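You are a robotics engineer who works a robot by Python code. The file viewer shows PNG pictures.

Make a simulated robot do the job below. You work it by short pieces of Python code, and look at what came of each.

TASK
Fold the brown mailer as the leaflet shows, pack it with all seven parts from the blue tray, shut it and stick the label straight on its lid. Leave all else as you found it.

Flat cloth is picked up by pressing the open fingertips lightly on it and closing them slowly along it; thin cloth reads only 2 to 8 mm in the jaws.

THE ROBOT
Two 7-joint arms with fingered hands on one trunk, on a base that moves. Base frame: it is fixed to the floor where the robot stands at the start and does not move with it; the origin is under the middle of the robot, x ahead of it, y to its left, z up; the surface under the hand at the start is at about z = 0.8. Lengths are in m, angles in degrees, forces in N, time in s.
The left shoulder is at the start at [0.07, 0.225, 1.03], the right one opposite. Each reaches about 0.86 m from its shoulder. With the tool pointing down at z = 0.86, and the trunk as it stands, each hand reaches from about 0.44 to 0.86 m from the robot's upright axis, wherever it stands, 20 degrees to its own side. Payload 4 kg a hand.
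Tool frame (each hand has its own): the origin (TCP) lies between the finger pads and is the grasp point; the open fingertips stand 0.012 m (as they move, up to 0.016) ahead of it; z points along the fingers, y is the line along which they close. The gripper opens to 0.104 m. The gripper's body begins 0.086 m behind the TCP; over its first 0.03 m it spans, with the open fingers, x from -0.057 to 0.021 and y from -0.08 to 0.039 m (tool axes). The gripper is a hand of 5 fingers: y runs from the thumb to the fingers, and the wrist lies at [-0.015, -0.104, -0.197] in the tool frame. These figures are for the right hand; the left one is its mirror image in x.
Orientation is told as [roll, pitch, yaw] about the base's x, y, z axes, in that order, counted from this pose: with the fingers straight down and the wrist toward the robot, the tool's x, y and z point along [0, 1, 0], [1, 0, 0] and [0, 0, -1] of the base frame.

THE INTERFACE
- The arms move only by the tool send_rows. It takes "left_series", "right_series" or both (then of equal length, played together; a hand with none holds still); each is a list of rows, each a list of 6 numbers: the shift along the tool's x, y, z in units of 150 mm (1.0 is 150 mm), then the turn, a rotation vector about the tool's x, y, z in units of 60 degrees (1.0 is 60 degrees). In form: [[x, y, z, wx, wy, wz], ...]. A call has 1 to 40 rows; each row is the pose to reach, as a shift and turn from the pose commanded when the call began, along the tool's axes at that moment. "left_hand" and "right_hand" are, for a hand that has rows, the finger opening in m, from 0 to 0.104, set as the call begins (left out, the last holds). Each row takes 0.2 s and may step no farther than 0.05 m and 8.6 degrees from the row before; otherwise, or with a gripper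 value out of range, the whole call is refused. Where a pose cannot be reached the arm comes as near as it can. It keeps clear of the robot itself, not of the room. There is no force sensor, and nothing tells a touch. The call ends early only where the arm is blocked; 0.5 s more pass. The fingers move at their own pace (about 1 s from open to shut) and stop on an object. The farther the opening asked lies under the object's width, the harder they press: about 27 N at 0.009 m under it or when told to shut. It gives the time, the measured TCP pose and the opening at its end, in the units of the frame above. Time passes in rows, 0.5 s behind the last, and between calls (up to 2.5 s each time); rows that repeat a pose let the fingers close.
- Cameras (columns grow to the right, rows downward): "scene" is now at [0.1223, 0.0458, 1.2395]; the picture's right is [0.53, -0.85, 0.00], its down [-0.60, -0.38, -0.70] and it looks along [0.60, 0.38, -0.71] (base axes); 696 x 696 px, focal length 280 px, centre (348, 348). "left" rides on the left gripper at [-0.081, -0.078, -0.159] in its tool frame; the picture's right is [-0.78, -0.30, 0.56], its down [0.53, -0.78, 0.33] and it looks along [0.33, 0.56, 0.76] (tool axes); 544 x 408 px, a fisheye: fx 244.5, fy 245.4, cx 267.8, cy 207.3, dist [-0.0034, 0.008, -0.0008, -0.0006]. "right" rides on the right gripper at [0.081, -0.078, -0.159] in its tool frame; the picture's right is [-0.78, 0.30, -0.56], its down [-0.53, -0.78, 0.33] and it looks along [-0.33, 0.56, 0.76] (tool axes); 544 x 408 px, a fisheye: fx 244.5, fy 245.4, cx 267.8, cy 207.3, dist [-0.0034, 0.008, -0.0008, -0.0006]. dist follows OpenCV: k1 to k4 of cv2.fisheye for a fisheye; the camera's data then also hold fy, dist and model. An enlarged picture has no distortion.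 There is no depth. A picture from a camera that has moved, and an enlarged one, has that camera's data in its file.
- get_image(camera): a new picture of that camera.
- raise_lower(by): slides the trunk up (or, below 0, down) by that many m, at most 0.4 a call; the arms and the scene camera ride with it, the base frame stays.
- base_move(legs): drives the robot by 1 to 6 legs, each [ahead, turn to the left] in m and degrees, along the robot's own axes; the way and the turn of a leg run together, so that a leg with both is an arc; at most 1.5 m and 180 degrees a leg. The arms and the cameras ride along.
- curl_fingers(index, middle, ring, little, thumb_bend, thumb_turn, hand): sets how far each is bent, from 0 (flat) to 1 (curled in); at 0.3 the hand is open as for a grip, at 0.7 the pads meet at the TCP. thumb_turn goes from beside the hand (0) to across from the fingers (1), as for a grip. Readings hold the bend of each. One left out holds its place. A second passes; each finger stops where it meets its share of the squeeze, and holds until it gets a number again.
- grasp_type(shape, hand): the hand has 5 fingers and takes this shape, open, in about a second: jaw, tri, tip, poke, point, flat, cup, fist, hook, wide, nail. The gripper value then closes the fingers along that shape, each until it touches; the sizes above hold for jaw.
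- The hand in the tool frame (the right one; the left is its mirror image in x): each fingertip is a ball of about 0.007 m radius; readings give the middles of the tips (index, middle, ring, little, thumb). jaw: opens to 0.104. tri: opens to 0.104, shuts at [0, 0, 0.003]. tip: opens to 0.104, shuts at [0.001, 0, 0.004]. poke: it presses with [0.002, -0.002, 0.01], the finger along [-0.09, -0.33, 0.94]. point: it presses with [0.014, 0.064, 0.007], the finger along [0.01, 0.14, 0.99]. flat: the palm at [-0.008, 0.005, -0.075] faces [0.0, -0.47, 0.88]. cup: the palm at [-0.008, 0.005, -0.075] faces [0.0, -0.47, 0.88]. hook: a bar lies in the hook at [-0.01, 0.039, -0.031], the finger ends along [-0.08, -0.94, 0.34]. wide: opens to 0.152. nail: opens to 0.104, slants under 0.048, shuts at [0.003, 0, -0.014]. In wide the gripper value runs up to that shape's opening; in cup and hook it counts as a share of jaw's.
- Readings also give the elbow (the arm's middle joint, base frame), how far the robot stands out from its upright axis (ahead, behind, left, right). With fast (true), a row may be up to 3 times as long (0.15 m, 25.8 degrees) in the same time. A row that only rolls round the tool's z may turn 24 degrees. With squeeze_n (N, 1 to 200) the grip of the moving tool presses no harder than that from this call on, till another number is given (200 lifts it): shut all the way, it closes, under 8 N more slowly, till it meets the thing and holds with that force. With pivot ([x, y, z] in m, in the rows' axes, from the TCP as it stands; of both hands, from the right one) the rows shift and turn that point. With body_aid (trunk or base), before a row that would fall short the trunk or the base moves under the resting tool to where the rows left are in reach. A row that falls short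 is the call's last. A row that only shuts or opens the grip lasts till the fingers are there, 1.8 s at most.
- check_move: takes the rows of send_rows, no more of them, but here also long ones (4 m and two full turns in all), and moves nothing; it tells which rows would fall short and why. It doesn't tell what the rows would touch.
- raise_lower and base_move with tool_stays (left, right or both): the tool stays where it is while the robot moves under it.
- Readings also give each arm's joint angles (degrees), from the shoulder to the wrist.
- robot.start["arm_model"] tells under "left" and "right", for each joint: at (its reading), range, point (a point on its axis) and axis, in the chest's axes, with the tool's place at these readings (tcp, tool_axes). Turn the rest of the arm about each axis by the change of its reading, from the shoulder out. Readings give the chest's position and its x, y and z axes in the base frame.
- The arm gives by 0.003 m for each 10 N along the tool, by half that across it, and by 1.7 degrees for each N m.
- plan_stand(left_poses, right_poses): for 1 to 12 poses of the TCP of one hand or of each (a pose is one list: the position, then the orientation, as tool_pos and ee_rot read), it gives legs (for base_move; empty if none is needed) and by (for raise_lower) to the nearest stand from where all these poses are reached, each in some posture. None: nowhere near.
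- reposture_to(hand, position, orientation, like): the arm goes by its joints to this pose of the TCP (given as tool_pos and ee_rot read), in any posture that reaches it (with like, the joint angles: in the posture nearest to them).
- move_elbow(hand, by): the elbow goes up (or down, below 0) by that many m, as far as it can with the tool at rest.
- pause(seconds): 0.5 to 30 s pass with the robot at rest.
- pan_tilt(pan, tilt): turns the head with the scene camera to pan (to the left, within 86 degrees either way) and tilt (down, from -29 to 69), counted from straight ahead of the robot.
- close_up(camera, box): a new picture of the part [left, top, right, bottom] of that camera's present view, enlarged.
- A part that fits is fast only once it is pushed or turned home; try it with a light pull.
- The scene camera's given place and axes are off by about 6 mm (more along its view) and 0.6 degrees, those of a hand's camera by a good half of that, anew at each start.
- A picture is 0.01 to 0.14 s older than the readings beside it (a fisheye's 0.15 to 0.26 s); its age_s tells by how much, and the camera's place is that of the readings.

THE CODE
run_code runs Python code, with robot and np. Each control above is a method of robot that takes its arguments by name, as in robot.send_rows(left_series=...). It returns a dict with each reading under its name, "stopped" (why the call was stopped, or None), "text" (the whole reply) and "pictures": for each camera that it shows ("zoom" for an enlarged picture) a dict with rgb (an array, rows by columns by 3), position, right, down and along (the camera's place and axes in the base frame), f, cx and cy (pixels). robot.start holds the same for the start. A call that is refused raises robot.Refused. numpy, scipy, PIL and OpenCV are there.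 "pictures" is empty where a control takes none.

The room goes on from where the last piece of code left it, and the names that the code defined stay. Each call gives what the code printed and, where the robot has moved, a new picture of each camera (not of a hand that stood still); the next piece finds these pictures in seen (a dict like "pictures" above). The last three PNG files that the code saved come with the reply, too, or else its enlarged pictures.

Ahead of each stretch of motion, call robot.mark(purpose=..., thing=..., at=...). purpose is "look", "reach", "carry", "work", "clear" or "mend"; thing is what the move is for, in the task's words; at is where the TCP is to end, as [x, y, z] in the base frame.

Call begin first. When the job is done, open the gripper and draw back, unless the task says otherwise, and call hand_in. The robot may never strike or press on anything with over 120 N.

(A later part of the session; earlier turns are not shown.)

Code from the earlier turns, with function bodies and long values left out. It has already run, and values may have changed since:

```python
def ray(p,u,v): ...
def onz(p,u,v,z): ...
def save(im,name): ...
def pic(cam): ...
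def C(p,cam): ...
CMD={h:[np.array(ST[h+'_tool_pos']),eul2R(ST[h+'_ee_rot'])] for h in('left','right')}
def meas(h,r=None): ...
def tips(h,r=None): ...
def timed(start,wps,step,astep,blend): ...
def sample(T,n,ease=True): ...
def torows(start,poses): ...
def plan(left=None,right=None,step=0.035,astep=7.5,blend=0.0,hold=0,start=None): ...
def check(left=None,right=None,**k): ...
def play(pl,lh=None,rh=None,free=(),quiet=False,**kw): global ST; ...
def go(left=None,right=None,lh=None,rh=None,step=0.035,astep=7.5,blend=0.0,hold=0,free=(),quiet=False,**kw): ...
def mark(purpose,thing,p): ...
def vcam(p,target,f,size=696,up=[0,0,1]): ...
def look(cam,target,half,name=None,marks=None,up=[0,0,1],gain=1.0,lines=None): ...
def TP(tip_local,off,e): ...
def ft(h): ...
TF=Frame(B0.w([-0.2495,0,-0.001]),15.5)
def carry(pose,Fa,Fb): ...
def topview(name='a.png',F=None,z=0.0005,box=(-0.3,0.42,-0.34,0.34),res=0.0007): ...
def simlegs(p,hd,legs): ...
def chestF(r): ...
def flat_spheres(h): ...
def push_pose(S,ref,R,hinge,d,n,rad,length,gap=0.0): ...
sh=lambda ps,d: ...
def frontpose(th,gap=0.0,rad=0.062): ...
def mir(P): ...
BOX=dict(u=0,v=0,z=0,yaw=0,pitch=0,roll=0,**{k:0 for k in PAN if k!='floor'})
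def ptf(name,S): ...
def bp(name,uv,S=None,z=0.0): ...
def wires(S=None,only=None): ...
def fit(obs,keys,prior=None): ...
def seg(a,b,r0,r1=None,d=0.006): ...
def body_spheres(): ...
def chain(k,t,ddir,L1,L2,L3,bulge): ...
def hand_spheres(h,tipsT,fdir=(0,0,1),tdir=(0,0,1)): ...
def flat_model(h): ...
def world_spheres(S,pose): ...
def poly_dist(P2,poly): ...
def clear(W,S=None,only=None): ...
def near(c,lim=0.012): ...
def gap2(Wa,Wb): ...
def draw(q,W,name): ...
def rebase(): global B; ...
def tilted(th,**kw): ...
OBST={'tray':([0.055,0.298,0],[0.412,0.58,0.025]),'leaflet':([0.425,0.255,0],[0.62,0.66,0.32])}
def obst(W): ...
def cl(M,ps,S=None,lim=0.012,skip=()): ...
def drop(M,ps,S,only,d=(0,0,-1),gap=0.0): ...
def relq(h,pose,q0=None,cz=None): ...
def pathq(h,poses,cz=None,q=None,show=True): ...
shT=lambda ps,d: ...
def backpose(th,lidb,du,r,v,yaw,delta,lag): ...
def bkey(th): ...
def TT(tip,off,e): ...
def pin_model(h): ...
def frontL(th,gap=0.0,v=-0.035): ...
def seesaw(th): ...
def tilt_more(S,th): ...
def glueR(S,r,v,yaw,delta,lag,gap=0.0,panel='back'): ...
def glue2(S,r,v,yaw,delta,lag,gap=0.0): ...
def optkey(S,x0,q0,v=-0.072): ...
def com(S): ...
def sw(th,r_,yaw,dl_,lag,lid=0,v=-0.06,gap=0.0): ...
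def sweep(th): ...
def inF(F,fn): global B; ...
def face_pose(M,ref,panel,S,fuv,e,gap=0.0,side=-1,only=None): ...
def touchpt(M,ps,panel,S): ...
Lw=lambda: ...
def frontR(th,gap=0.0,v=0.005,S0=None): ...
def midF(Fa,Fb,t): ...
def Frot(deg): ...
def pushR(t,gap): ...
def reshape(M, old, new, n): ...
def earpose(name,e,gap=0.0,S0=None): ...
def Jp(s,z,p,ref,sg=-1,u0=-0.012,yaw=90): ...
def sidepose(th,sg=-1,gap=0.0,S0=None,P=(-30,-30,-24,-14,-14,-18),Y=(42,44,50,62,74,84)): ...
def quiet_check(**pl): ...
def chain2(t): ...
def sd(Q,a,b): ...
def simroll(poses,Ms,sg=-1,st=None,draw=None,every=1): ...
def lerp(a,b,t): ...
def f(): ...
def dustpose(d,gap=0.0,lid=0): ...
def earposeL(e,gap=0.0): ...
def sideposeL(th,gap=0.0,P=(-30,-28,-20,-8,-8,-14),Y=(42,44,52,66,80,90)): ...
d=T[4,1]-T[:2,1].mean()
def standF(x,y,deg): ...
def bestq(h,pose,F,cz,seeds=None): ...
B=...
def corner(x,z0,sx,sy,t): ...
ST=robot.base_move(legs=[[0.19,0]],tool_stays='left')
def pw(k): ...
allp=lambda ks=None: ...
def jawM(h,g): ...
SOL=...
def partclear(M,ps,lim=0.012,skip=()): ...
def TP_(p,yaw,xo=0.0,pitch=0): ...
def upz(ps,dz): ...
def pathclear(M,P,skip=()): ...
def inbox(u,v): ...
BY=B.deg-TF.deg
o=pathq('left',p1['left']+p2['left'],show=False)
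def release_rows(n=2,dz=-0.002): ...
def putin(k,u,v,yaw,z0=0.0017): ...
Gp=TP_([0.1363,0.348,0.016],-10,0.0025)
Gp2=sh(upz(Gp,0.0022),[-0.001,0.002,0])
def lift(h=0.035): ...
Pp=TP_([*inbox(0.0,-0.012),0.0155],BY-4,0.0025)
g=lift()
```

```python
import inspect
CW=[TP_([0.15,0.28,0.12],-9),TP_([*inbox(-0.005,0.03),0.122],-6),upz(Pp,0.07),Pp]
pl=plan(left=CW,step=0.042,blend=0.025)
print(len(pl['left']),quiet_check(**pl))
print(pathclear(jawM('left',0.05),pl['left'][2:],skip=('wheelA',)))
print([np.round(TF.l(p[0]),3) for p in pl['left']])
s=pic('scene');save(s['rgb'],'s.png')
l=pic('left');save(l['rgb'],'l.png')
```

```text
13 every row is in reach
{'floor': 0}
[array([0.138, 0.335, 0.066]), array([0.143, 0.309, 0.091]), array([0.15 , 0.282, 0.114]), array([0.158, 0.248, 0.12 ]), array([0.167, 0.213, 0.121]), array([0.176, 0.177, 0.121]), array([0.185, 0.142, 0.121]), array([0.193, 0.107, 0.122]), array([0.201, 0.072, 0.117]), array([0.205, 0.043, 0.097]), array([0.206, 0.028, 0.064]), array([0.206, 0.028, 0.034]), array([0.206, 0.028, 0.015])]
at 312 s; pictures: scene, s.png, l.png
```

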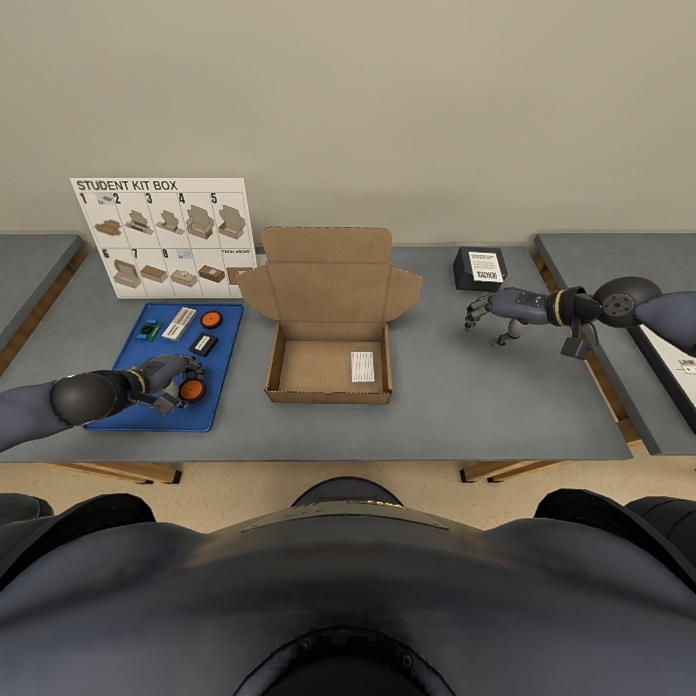

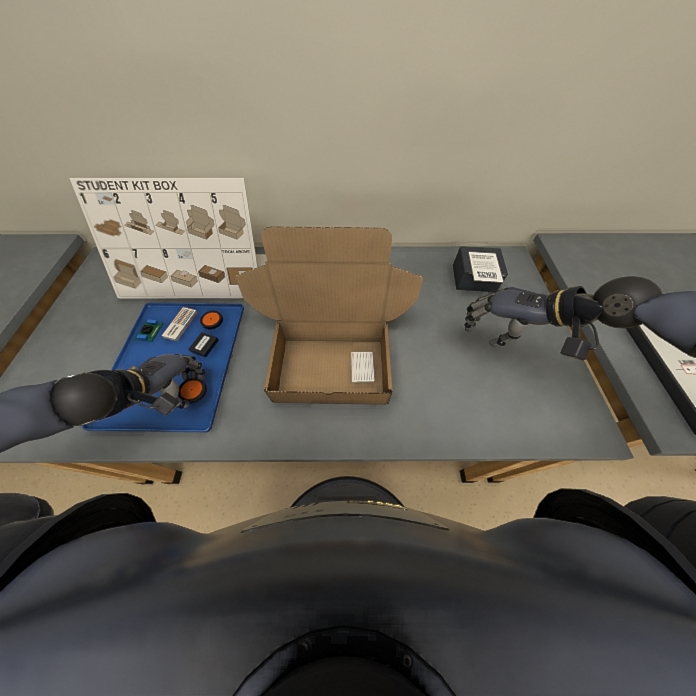

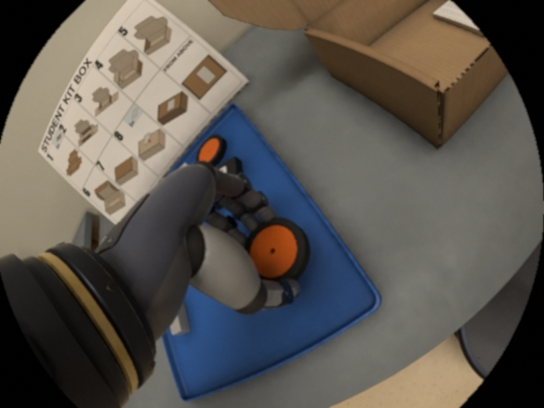

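```python
mark('carry','wheel',Pp[0])
play(pl)
look('scene',B.w([0,0,0.03]),0.17,'a.png',gain=1.3)
```

```text
left at [ 0.0031 -0.0175  0.0158] err mm [ 3.2 -3.   1.3] deg 0.3 gap 0.0484 q [ 50  26 -88 114  14 -85  83] chest 1.218
at 315 s; pictures: scene, left, a.png
```

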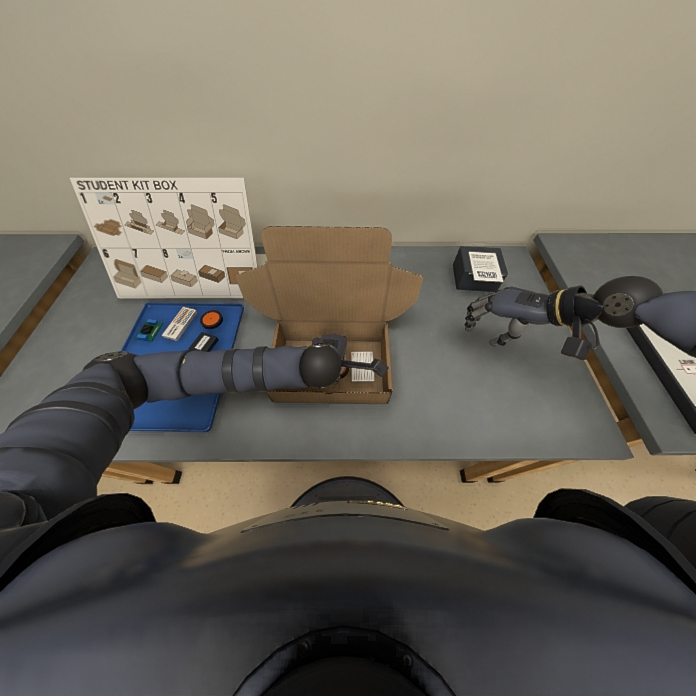

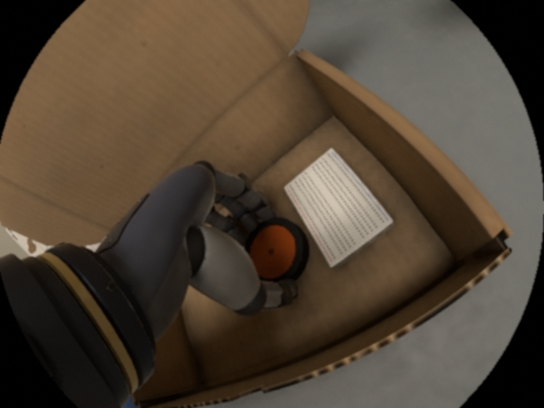

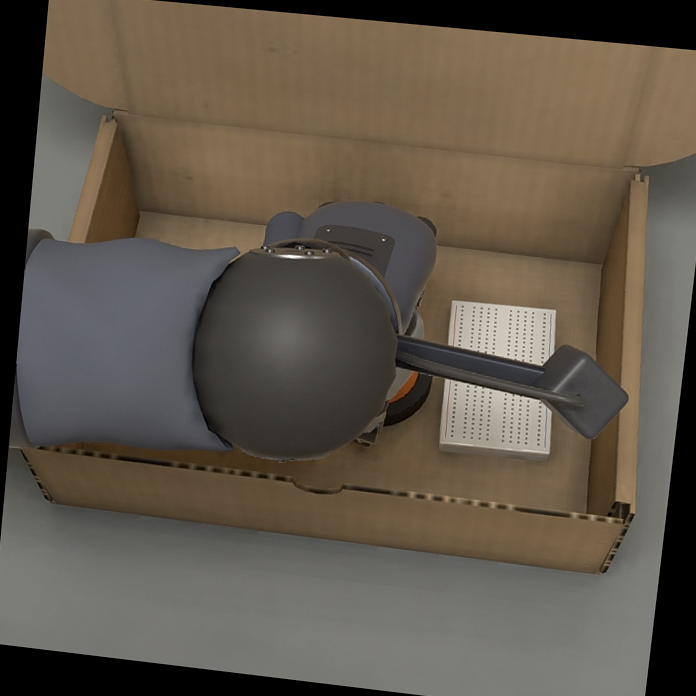

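```python
putin('wheelA',0.003,-0.015,0)
b=SOL['batt']
for yaw in (69,):
  for xo in (0.004,0.008,0.012):
    Pg=TP_([b[0],b[1],0.018],yaw,xo)
    print(yaw,xo,partclear(jawM('left',0.066),Pg,lim=0.02))
Pg=TP_([b[0],b[1],0.018],69.3,0.008)
c=tuple(CMD['left'])
RW=[upz(c,0.075),TP_([*inbox(-0.008,0.03),0.12],0),TP_([0.20,0.26,0.115],32),TP_([0.255,0.37,0.085],62),upz(Pg,0.04),Pg]
pl=plan(left=RW,step=0.04,blend=0.025)
print(len(pl['left']),quiet_check(**pl))
for p in pl['left']: print(np.round(TF.l(p[0]),3),partclear(jawM('left',0.066),p,lim=0.02))
```

```text
69 0.004 {'batt': 8, 'rim': 19, 'duL': 6}
69 0.008 {'batt': 8, 'rim': 18, 'duL': 6}
69 0.012 {'batt': 8, 'rim': 16, 'duL': 7}
16 every row is in reach
[0.206 0.028 0.034] {'wheelA': 9, 'floor': 18, 'back': 17}
[0.206 0.028 0.071] {}
[0.203 0.046 0.102] {}
[0.2   0.079 0.118] {}
[0.199 0.116 0.119] {}
[0.2   0.152 0.118] {}
[0.2   0.189 0.117] {}
[0.2   0.226 0.116] {}
[0.203 0.262 0.113] {}
[0.214 0.288 0.107] {}
[0.227 0.313 0.1  ] {}
[0.239 0.339 0.094] {}
[0.253 0.361 0.085] {}
[0.274 0.371 0.065] {'duL': 5}
[0.284 0.372 0.036] {'batt': 10, 'duL': 6}
[0.284 0.372 0.018] {'batt': 8, 'rim': 18, 'duL': 7}
at 315 s; pictures: scene
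```

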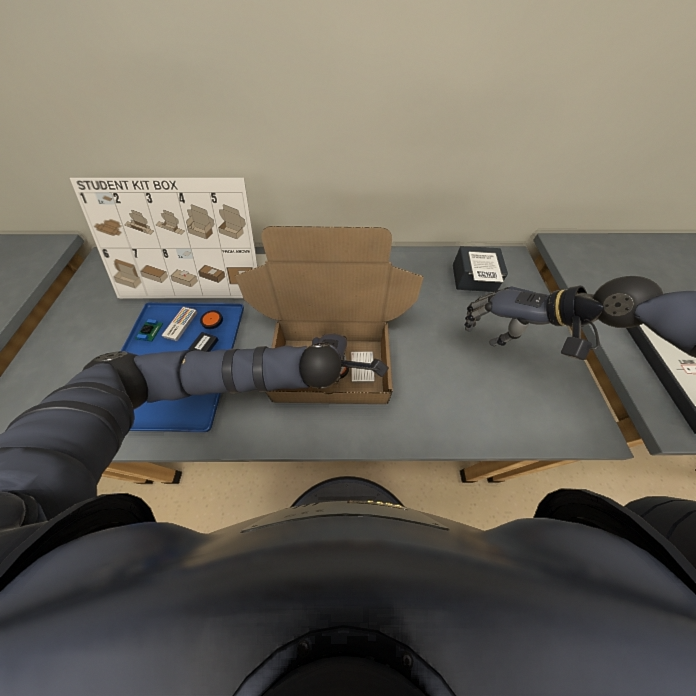

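```python
mark('clear','wheel',upz(c,0.075)[0])
play({'left':release_rows()},lh=0.068,quiet=True)
mark('reach','battery holder',Pg[0])
pl=plan(left=RW,step=0.04,blend=0.025)
play(pl)
print(TF.l(meas('left')[0]))
look('scene',B.w([0,0,0.03]),0.17,'a.png',gain=1.3)
look('left',meas('left')[0],0.07,'b.png',gain=1.3)
```

```text
left at [0.068  0.3311 0.0159] err mm [-0.8 -0.1 -1.1] deg 0.4 gap 0.0673 q [ 46  51 -67  98  28 -97 114] chest 1.219
[0.2832 0.3718 0.0169]
at 320 s; pictures: scene, left, a.png, b.png
```

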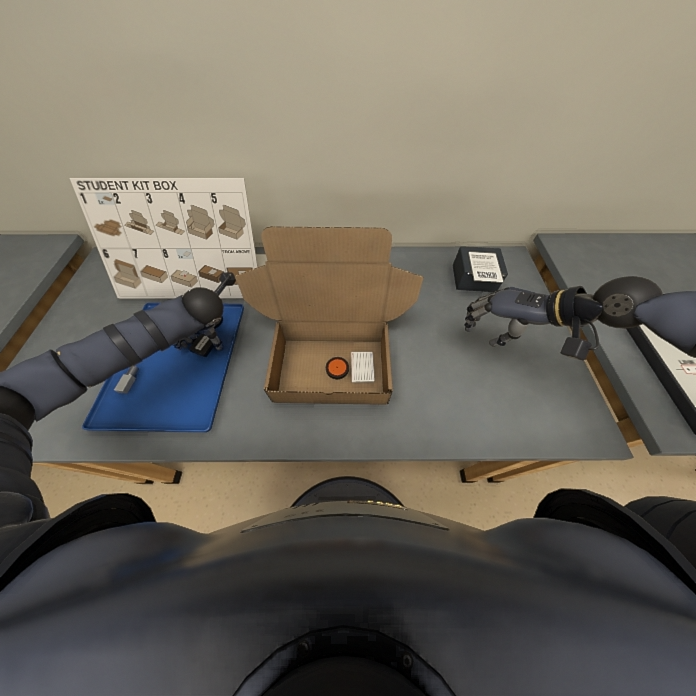

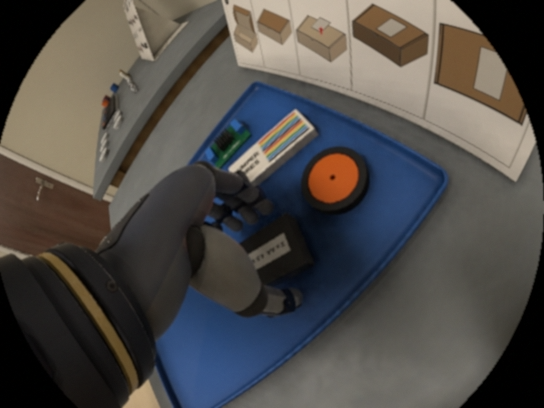

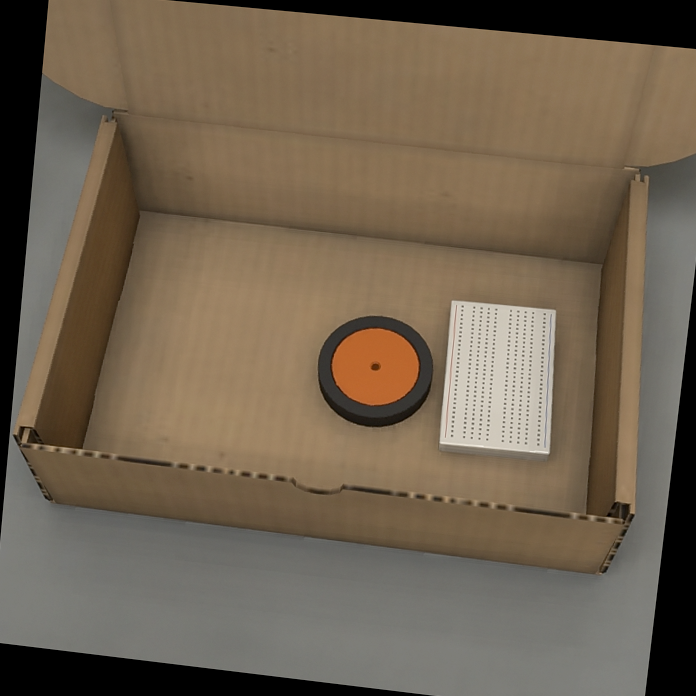

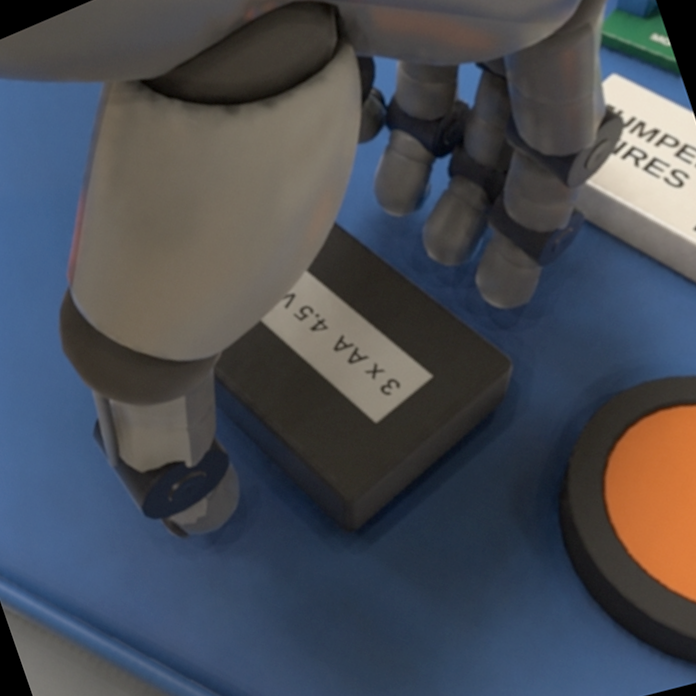

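```python
c=tuple(CMD['left'])
play({'left':[upz(c,0.0008)]},lh=0.0,squeeze_n=15)
Pp=TP_([*inbox(0.004,-0.0765),0.0262],BY,0.008)
mark('carry','battery holder',Pp[0])
print(lift())
print(np.round(ST['left_finger tips'] if 'left_finger tips' in ST else 0,4))
look('left',meas('left')[0],0.07,'b.png',gain=1.3)
```

```text
left at [0.0681 0.3309 0.0159] err mm [-0.7 -0.3 -1.9] deg 0.4 gap 0.0484 q [ 46  51 -67  98  28 -97 114] chest 1.219
left at [0.0696 0.3301 0.0526] err mm [ 0.8 -1.1 -0.2] deg 0.4 gap 0.0419 q [  49   53  -66  102   31 -101  113] chest 1.218
0.0419
0
at 322 s; pictures: scene, left, b.png
```

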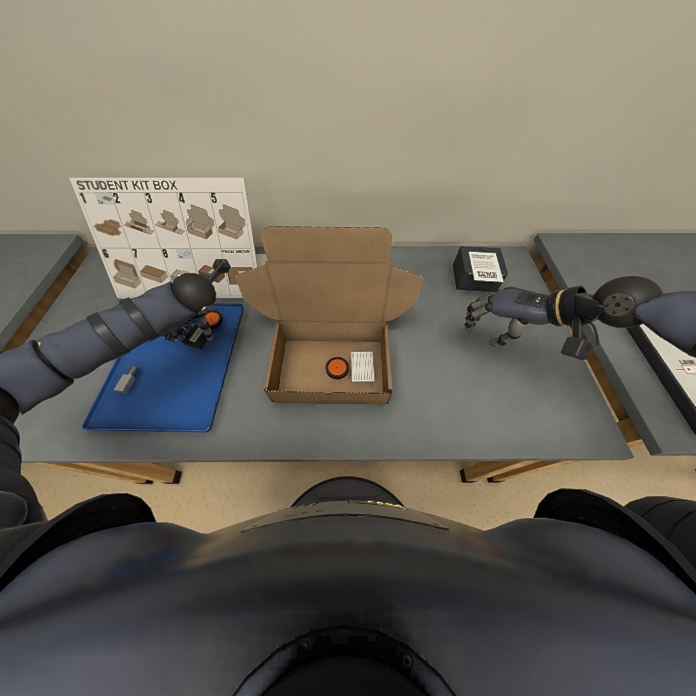

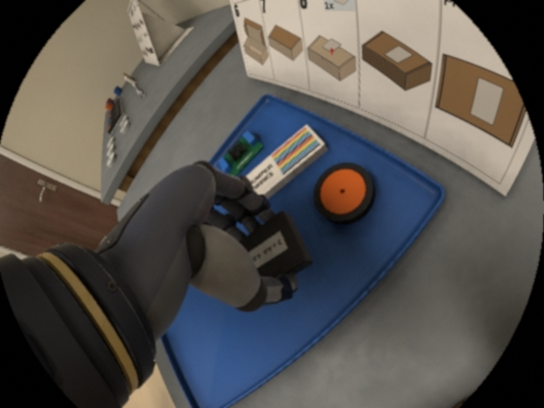

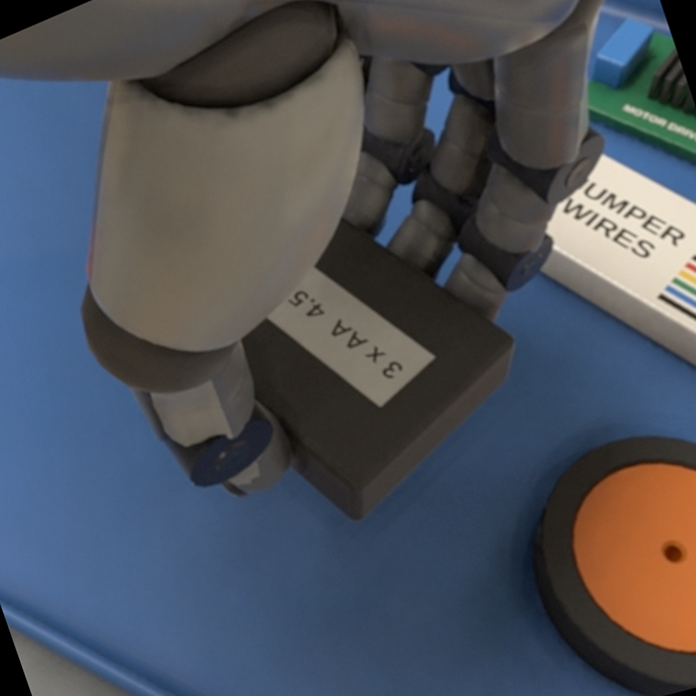

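```python
Pp=TP_([*inbox(0.004,-0.0735),0.0255],BY,0.008)
CW=[TP_([0.235,0.345,0.105],55),TP_([0.195,0.24,0.122],28),TP_([*inbox(-0.008,0.02),0.122],2),upz(Pp,0.075),Pp]
pl=plan(left=CW,step=0.042,blend=0.025,hold=0)
t=quiet_check(**pl);print(len(pl['left']),t)
pc=pathclear(jawM('left',0.047),pl['left'],skip=('batt',));print(pc,partclear(jawM('left',0.064),Pp))
if 'every row' in t and all(v>=3 for k,v in pc.items() if k!='bread'):
    mark('carry','battery holder',Pp[0]);play(pl)
    look('scene',B.w([0,0,0.03]),0.17,'a.png',gain=1.3)
    look('left',meas('left')[0],0.07,'b.png',gain=1.3)
```

```text
16 every row is in reach
{'duL': 1, 'bread': 0, 'floor': 10} {'bread': 0, 'floor': 10}
at 322 s; pictures: scene
```

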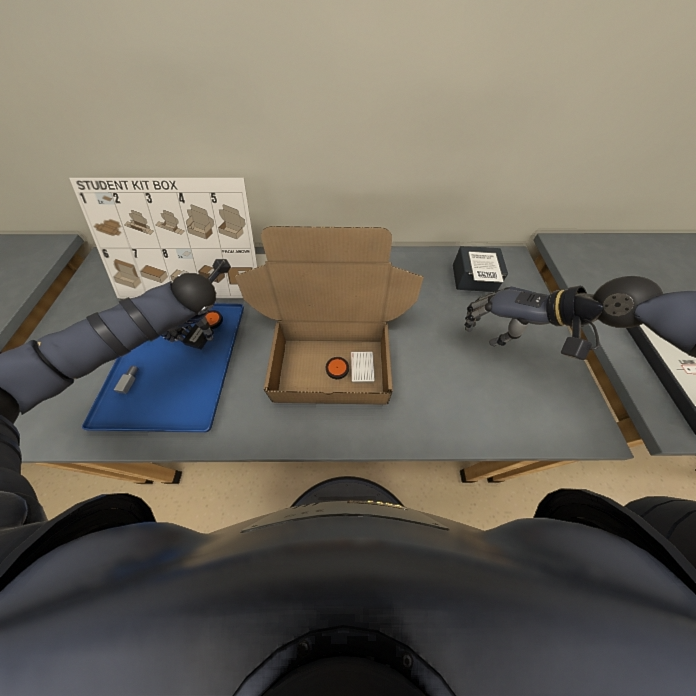

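```python
CW=[TP_([0.228,0.37,0.105],55),TP_([0.19,0.245,0.122],26),TP_([*inbox(-0.008,0.02),0.122],2),upz(Pp,0.075),Pp]
pl=plan(left=CW,step=0.042,blend=0.025,hold=0)
t=quiet_check(**pl);print(len(pl['left']),t)
pc=pathclear(jawM('left',0.047),pl['left'],skip=('batt',));print(pc,partclear(jawM('left',0.064),Pp))
if 'every row' in t and all(v>=3 for k,v in pc.items() if k!='bread'):
    mark('carry','battery holder',Pp[0]);play(pl)
    look('scene',B.w([0,0,0.03]),0.17,'a.png',gain=1.3)
    look('left',meas('left')[0],0.07,'b.png',gain=1.3)
```

```text
17 every row is in reach
{'duL': 5, 'bread': 0, 'floor': 10} {'bread': 0, 'floor': 10}
left at [ 0.0083 -0.0828  0.0253] err mm [ 4.3 -1.3  0.8] deg 0.3 gap 0.0411 q [ 52  13 -88 105  16 -92  88] chest 1.219
at 326 s; pictures: scene, left, a.png, b.png
```

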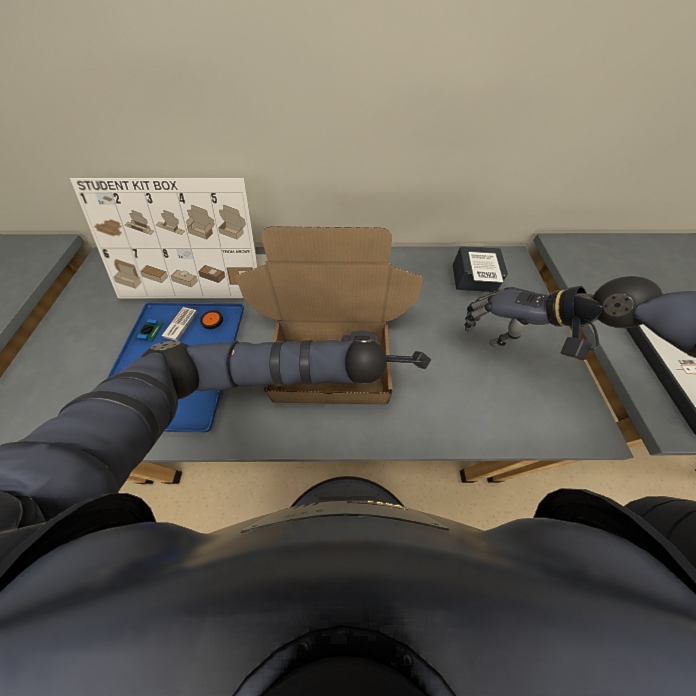

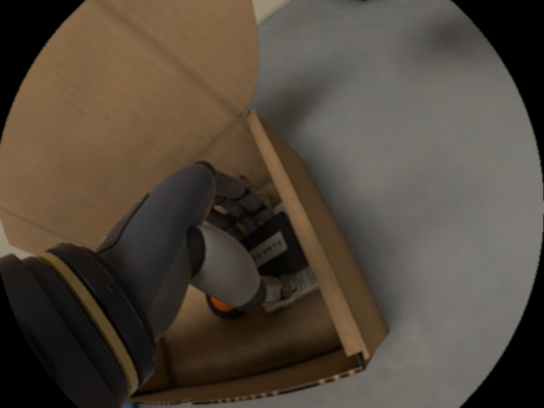

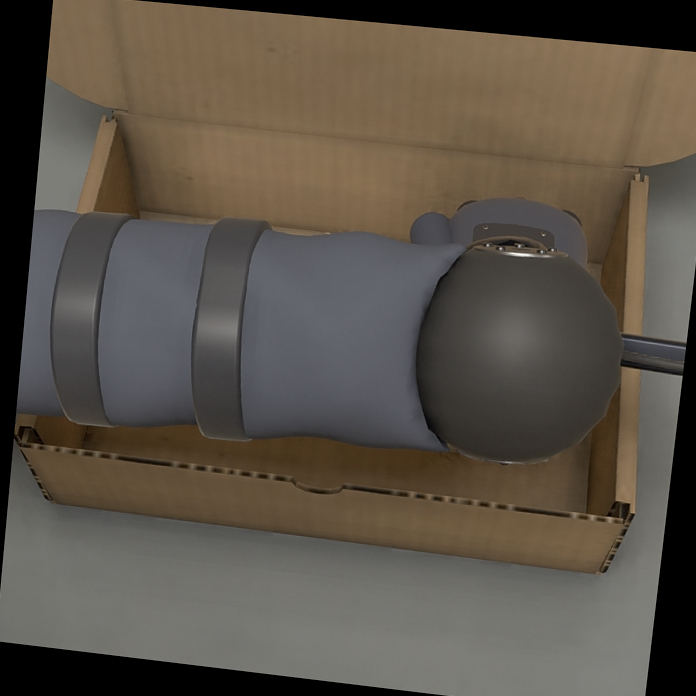

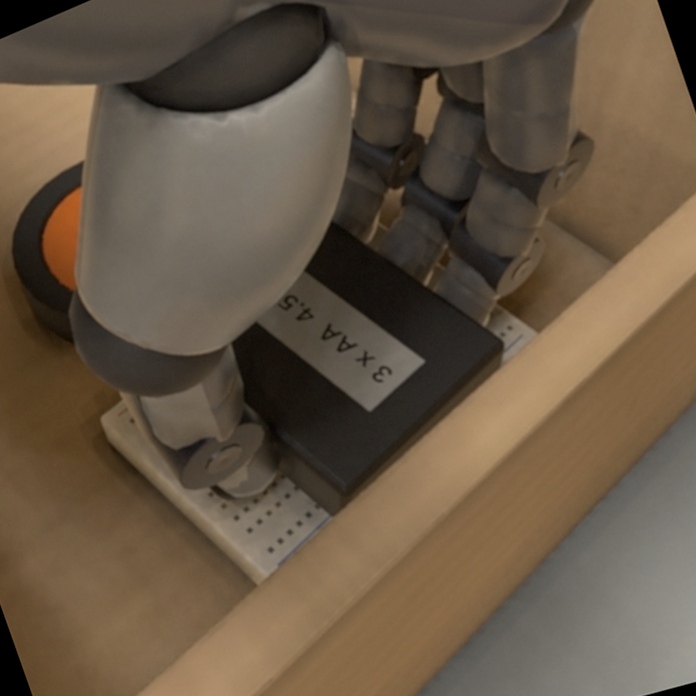

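```python
putin('batt',0.008,-0.075,90,0.0112)
w=SOL['wires']
for xo in (0.0,0.004,0.008):
  for g in (0.052,0.058):
    Pg=TP_([w[0],w[1],0.0175],74.2,xo)
    print(xo,g,partclear(jawM('left',g),Pg,lim=0.02))
Pg=TP_([w[0],w[1],0.0178],74.2,0.006)
c=tuple(CMD['left'])
RW=[upz(c,0.07),TP_([*inbox(-0.008,-0.02),0.12],0),TP_([0.20,0.26,0.115],32),TP_([0.29,0.43,0.09],64),upz(Pg,0.04),Pg]
pl=plan(left=RW,step=0.044,blend=0.025)
print(len(pl['left']),quiet_check(**pl))
print(pathclear(jawM('left',0.058),pl['left']))
```

```text
0.0 0.052 {'wires': 4, 'pcb': 5, 'wheelB': 15, 'leaflet': -6}
0.0 0.058 {'wires': 7, 'pcb': 2, 'wheelB': 13, 'leaflet': -6}
0.004 0.052 {'wires': 4, 'pcb': 5, 'wheelB': 12, 'leaflet': -10}
0.004 0.058 {'wires': 7, 'pcb': 3, 'wheelB': 11, 'leaflet': -10}
0.008 0.052 {'wires': 4, 'pcb': 6, 'wheelB': 10, 'leaflet': -14}
0.008 0.058 {'wires': 7, 'pcb': 3, 'wheelB': 8, 'leaflet': -14}
18 every row is in reach
{'batt': 6, 'leaflet': -12, 'wires': 7, 'pcb': 3, 'wheelB': 9}
at 326 s; pictures: scene
```

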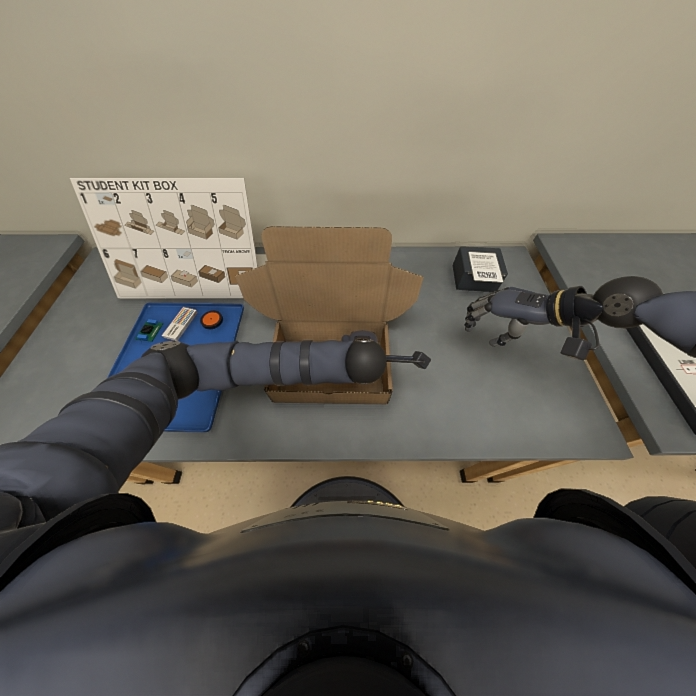

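```python
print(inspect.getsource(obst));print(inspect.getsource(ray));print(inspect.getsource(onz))
s=C(pic('scene'),'scene')
bl=TF.l(onz(s,(116.5,298),TF.w([0,0,0])[2]));print(bl)
o,d=ray(s,(69.5,178));o=TF.l(o);d=d@TF.R
for dy in(-0.02,0,0.02):
    t=(bl[1]+dy-o[1])/d[1];print(o+t*d)
```

```text
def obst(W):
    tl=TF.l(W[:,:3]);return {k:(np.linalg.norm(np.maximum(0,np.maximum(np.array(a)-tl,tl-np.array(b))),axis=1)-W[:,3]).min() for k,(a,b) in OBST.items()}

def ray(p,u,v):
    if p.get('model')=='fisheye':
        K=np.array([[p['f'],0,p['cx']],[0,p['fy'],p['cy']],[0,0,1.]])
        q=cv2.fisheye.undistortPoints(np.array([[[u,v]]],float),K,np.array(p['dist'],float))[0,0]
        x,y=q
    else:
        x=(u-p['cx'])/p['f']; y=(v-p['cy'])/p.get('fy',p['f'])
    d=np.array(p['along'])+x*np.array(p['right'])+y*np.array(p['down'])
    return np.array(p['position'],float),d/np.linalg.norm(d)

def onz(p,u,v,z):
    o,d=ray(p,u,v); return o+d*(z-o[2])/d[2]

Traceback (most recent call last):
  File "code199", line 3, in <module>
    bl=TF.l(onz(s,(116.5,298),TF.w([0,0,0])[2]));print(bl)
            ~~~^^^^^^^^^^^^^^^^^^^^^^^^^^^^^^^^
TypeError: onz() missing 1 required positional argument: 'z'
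at 326 s; pictures: none, as the robot has not moved
```

```python
print(OBST)
bl=TF.l(onz(s,116.5,298,TF.w([0,0,0])[2]));print(bl)
o,d=ray(s,69.5,178);o=TF.l(o);d=d@TF.R
for dy in(-0.02,0,0.02):
    t=(bl[1]+dy-o[1])/d[1];print(o+t*d)
```

```text
{'tray': ([0.055, 0.298, 0], [0.412, 0.58, 0.025]), 'leaflet': ([0.425, 0.255, 0], [0.62, 0.66, 0.32])}
[0.4475 0.6793 0.    ]
[0.5812 0.6593 0.2692]
[0.6025 0.6793 0.2585]
[0.6239 0.6993 0.2477]
at 326 s; pictures: none, as the robot has not moved
```

```python
_obst0=obst
def obst(W):
    o=_obst0(W);L=TF.l(W[:,:3]);a=np.radians(25)
    dn=np.maximum(0,(0.43-L[:,0])*np.cos(a)+L[:,2]*np.sin(a));dy=np.maximum(0,0.255-L[:,1])
    o['leaflet']=(np.hypot(dn,dy)-W[:,3]).min();return o
Pg=TP_([w[0],w[1]-0.001,0.0178],74.2,0.005)
RW=[upz(c,0.07),TP_([*inbox(-0.008,-0.02),0.12],0),TP_([0.20,0.26,0.115],32),TP_([0.29,0.43,0.09],64),upz(Pg,0.04),Pg]
pl=plan(left=RW,step=0.044,blend=0.025)
pc=pathclear(jawM('left',0.057),pl['left']);t=quiet_check(**pl);print(pc,t)
if 'every row' in t and min(pc.values())>=3:
    mark('clear','battery holder',upz(c,0.07)[0])
    play({'left':release_rows(dz=0.0)},lh=0.057,quiet=True)
    mark('reach','jumper wires',Pg[0])
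    play(plan(left=RW,step=0.044,blend=0.025))
    print(TF.l(meas('left')[0]))
    look('scene',B.w([0,0,0.03]),0.17,'a.png',gain=1.3)
    look('left',meas('left')[0],0.07,'b.png',gain=1.3)
```

```text
{'batt': 5, 'wires': 6, 'pcb': 4, 'wheelB': 9} every row is in reach
left at [0.1332 0.4138 0.0153] err mm [ 2.1 -0.5 -1.5] deg 0.2 gap 0.0557 q [ 51  48 -65  76  30 -87 104] chest 1.222
[0.3505 0.4526 0.0163]
at 332 s; pictures: scene, left, a.png, b.png
```

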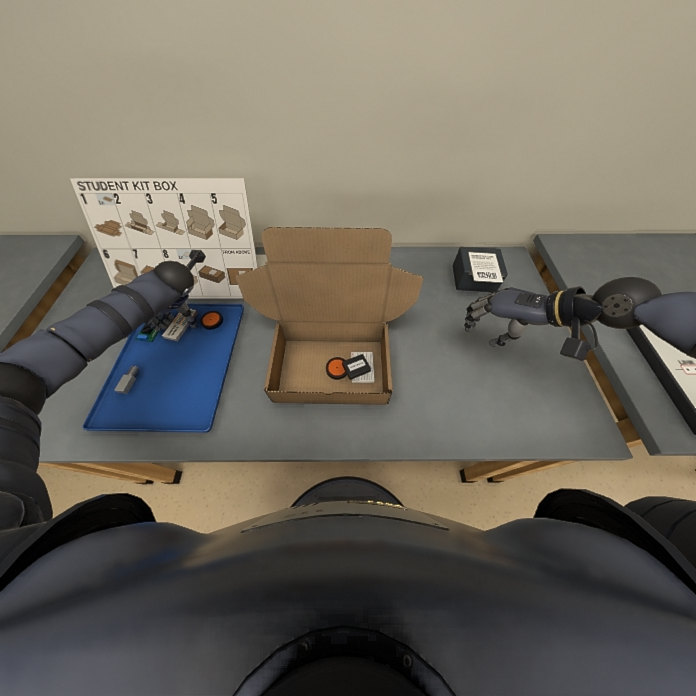

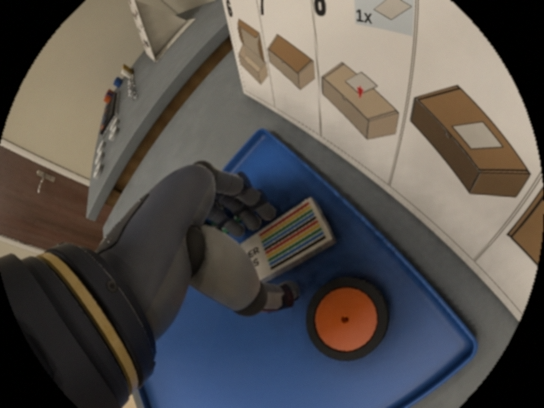

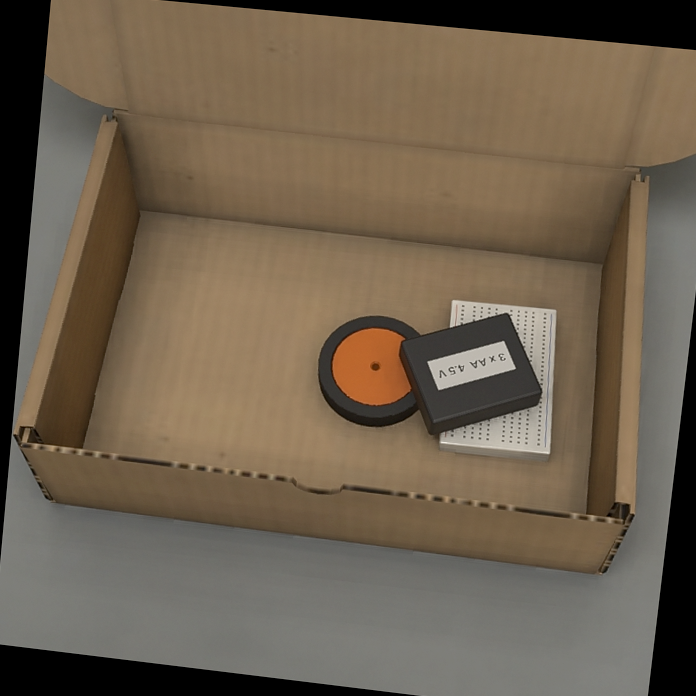

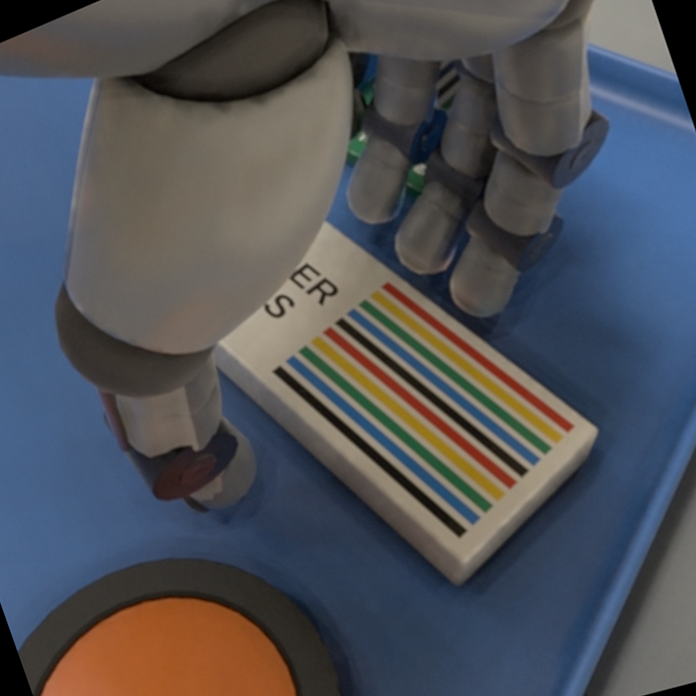

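```python
putin('batt',0.002,-0.058,112,0.0125)
c=tuple(CMD['left'])
play({'left':[upz(c,0.0015)]},lh=0.0,squeeze_n=15)
Pp=TP_([*inbox(-0.024,0.062),0.0152],BY,0.007)
mark('carry','jumper wires',Pp[0])
print(lift())
look('left',meas('left')[0],0.07,'b.png',gain=1.3)
print(partclear(jawM('left',0.04),Pp),partclear(jawM('left',0.064),Pp))
```

```text
left at [0.1324 0.4136 0.0172] err mm [ 1.4 -0.6 -1.1] deg 0.2 gap 0.0449 q [ 51  48 -64  77  30 -87 104] chest 1.222
left at [0.1319 0.4124 0.0524] err mm [ 0.9 -1.8 -0.9] deg 0.2 gap 0.0324 q [ 53  50 -63  81  32 -91 102] chest 1.222
0.0324
{'floor': 0, 'front': 3} {'floor': 0, 'front': -3}
at 334 s; pictures: scene, left, b.png
```

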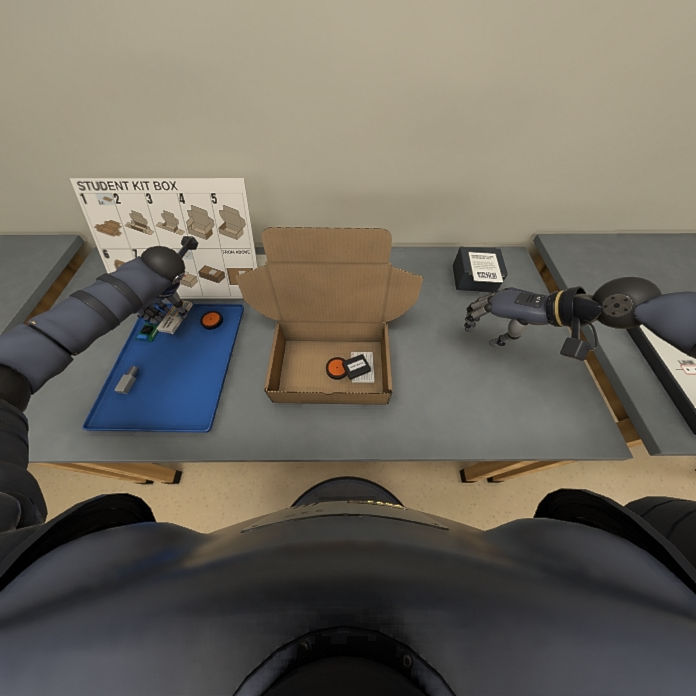

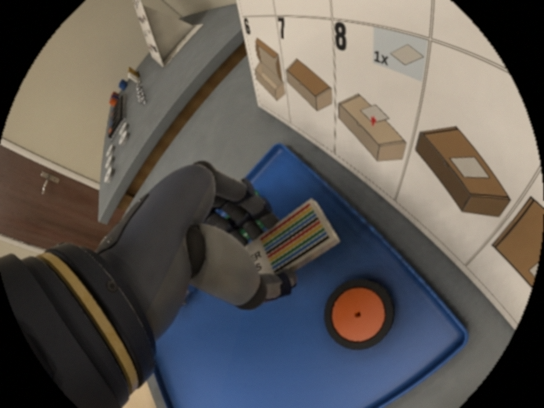

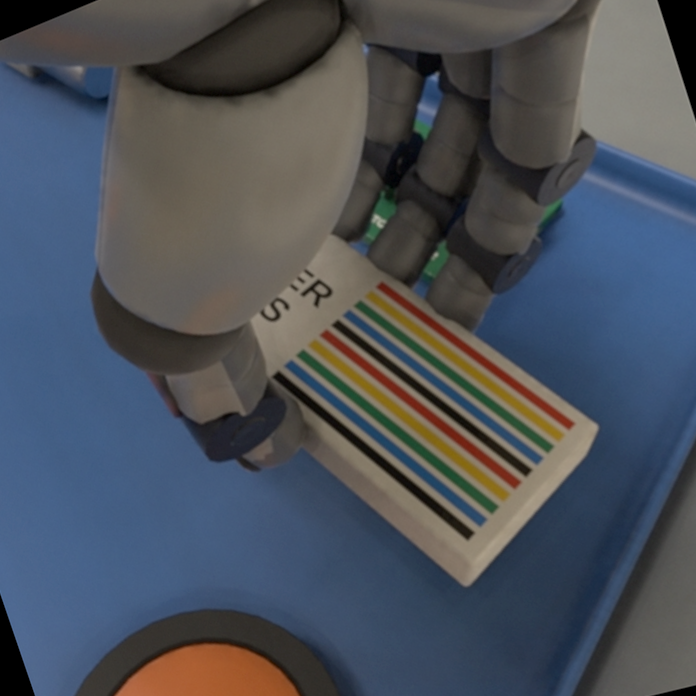

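```python
qa=look('scene',B.w([0,0,0.03]),0.17,'a.png',gain=1.3,lines=wires(BOX))
qb=look('left',meas('left')[0],0.07,None,gain=1.3)
print('wheel',B.l(onz(qa,375,366,B.w([0,0,0.0117])[2])))
print('batt',[np.round(B.l(onz(qa,u,v,B.w([0,0,0.027])[2])),3) for u,v in((401,340),(508,313),(540,385),(429,415))])
p,R=meas('left')
for u,v in((597,427),(470,568)):
    x=onz(qb,u,v,p[2]-0.0005);print(np.round((x-p)@R,4))
```

```text
wheel [ 0.0017 -0.0134  0.0117]
batt [array([ 0.01 , -0.025,  0.027]), array([ 0.032, -0.076,  0.027]), array([-0.006, -0.095,  0.027]), array([-0.029, -0.043,  0.027])]
[-0.0458  0.0221  0.0003]
[-0.0482 -0.0164  0.0004]
at 334 s; pictures: a.png
```

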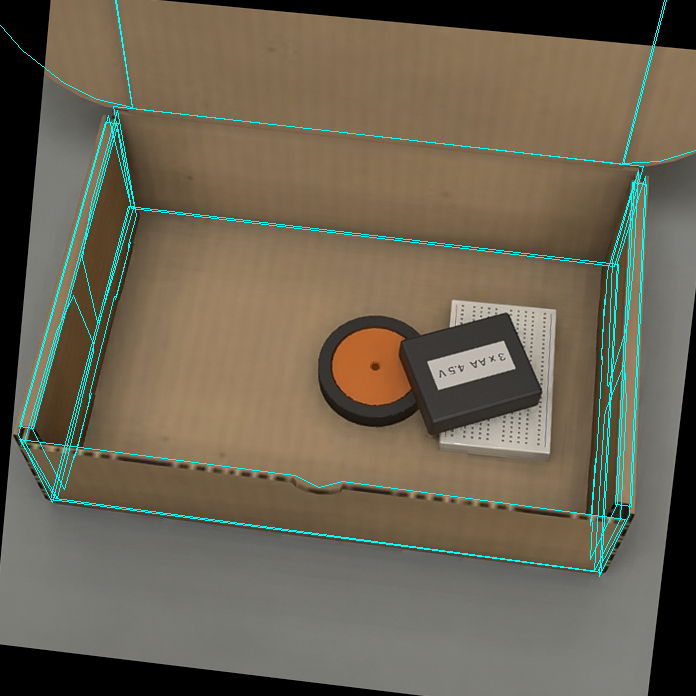

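```python
putin('wheelA',0.002,-0.0134,0)
Pp=TP_([*inbox(-0.019,0.0645),0.0155],BY)
print(partclear(jawM('left',0.04),Pp,0.02),partclear(jawM('left',0.06),Pp,0.02))
CW=[TP_([0.285,0.425,0.105],60),TP_([0.195,0.27,0.122],28),TP_([*inbox(-0.019,0.10),0.122],2),upz(Pp,0.075),upz(Pp,0.022)]
pl=plan(left=CW,step=0.042,blend=0.025);pl['left']+=[upz(Pp,0.008),Pp]
t=quiet_check(**pl);print(len(pl['left']),t)
pc=pathclear(jawM('left',0.04),pl['left'],skip=('wires','floor'));print(pc)
if 'every row' in t and all(v>=3 for k,v in pc.items()):
    mark('carry','jumper wires',Pp[0]);play(pl)
    look('scene',B.w([0,0,0.03]),0.17,'a.png',gain=1.3)
    look('left',meas('left')[0],0.07,'b.png',gain=1.3)
```

```text
{'floor': 0, 'front': 8, 'feL': 18, 'beL': 11, 'outL': 13, 'spL': 7, 'inL': 7} {'floor': 0, 'front': 3, 'feL': 18, 'beL': 11, 'outL': 13, 'spL': 7, 'inL': 7}
17 every row is in reach
{'spL': 7, 'inL': 7, 'front': 8, 'beL': 11}
left at [-0.0177  0.0643  0.0154] err mm [ 1.3 -0.2  0.9] deg 0.1 gap 0.0331 q [ 44  40 -84 123  12 -83  82] chest 1.220
at 338 s; pictures: scene, left, a.png, b.png
```

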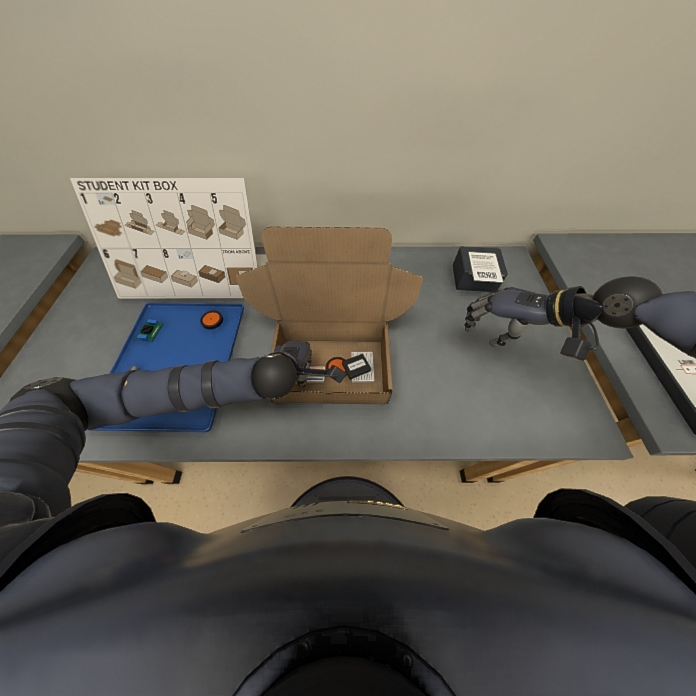

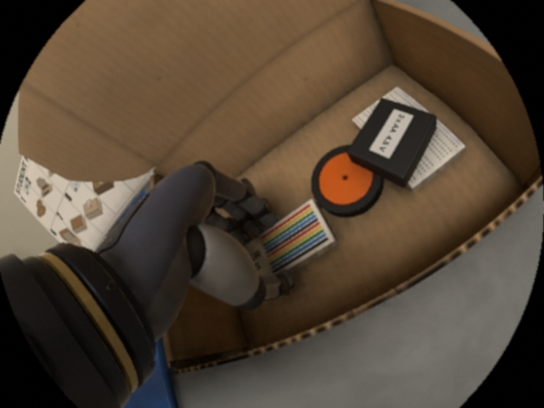

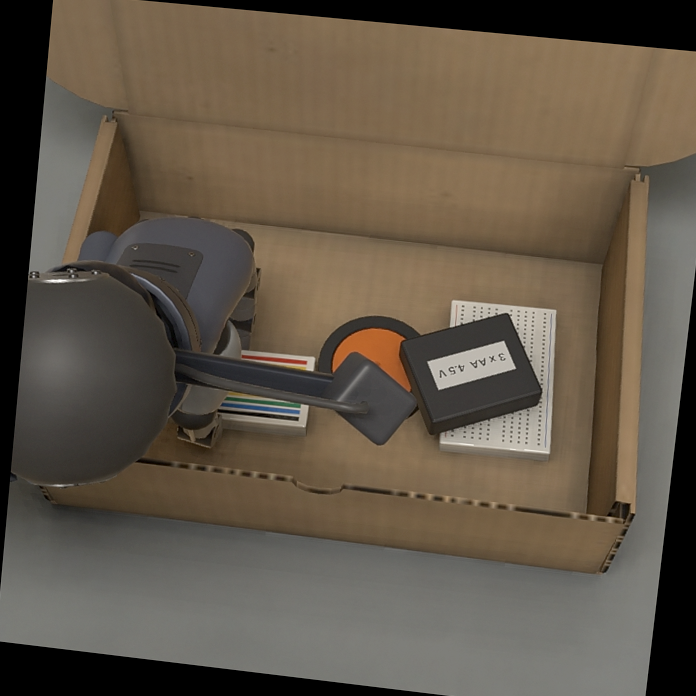

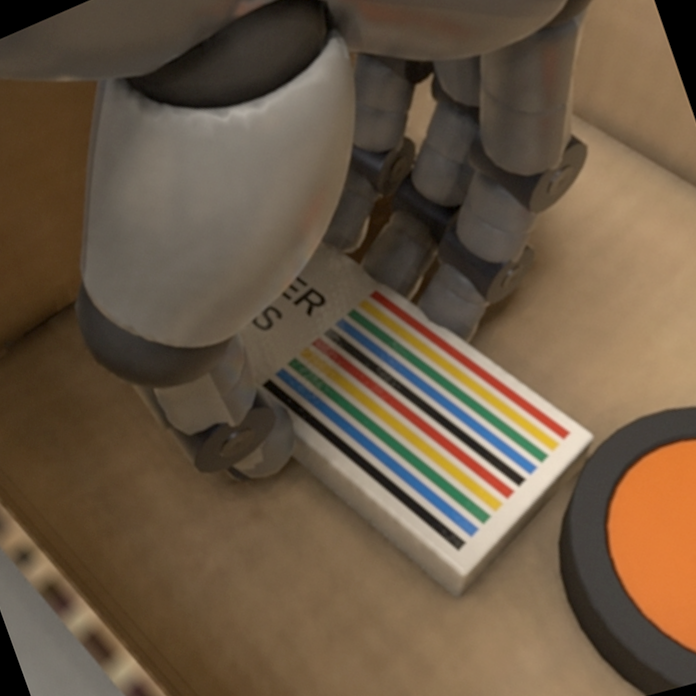

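```python
putin('wires',-0.016,0.067,90)
wb=SOL['wheelB']
for yaw in (0,20,30,40,45,50,55,60,70):
    Pg=TP_([wb[0],wb[1],0.0175],yaw,0.0025)
    print(yaw,partclear(jawM('left',0.072),Pg,lim=0.02))
print(partclear(jawM('left',0.06),CMD['left'],0.02))
```

```text
0 {'wheelB': 7, 'rim': -5, 'leaflet': 17}
20 {'wheelB': 7, 'rim': -5, 'duL': 4}
30 {'wheelB': 7, 'rim': -3, 'duL': -1}
40 {'wheelB': 7, 'rim': 0, 'duL': 11}
45 {'wheelB': 7, 'rim': 2}
50 {'wheelB': 7, 'rim': 4}
55 {'wheelB': 7, 'rim': 7}
60 {'wheelB': 7, 'rim': 9, 'duL': 14}
70 {'wheelB': 7, 'rim': 16, 'duL': 1}
{'wires': 5, 'floor': 0, 'front': 3, 'feL': 18, 'beL': 11, 'outL': 13, 'spL': 7, 'inL': 7}
at 338 s; pictures: none, as the robot has not moved
```

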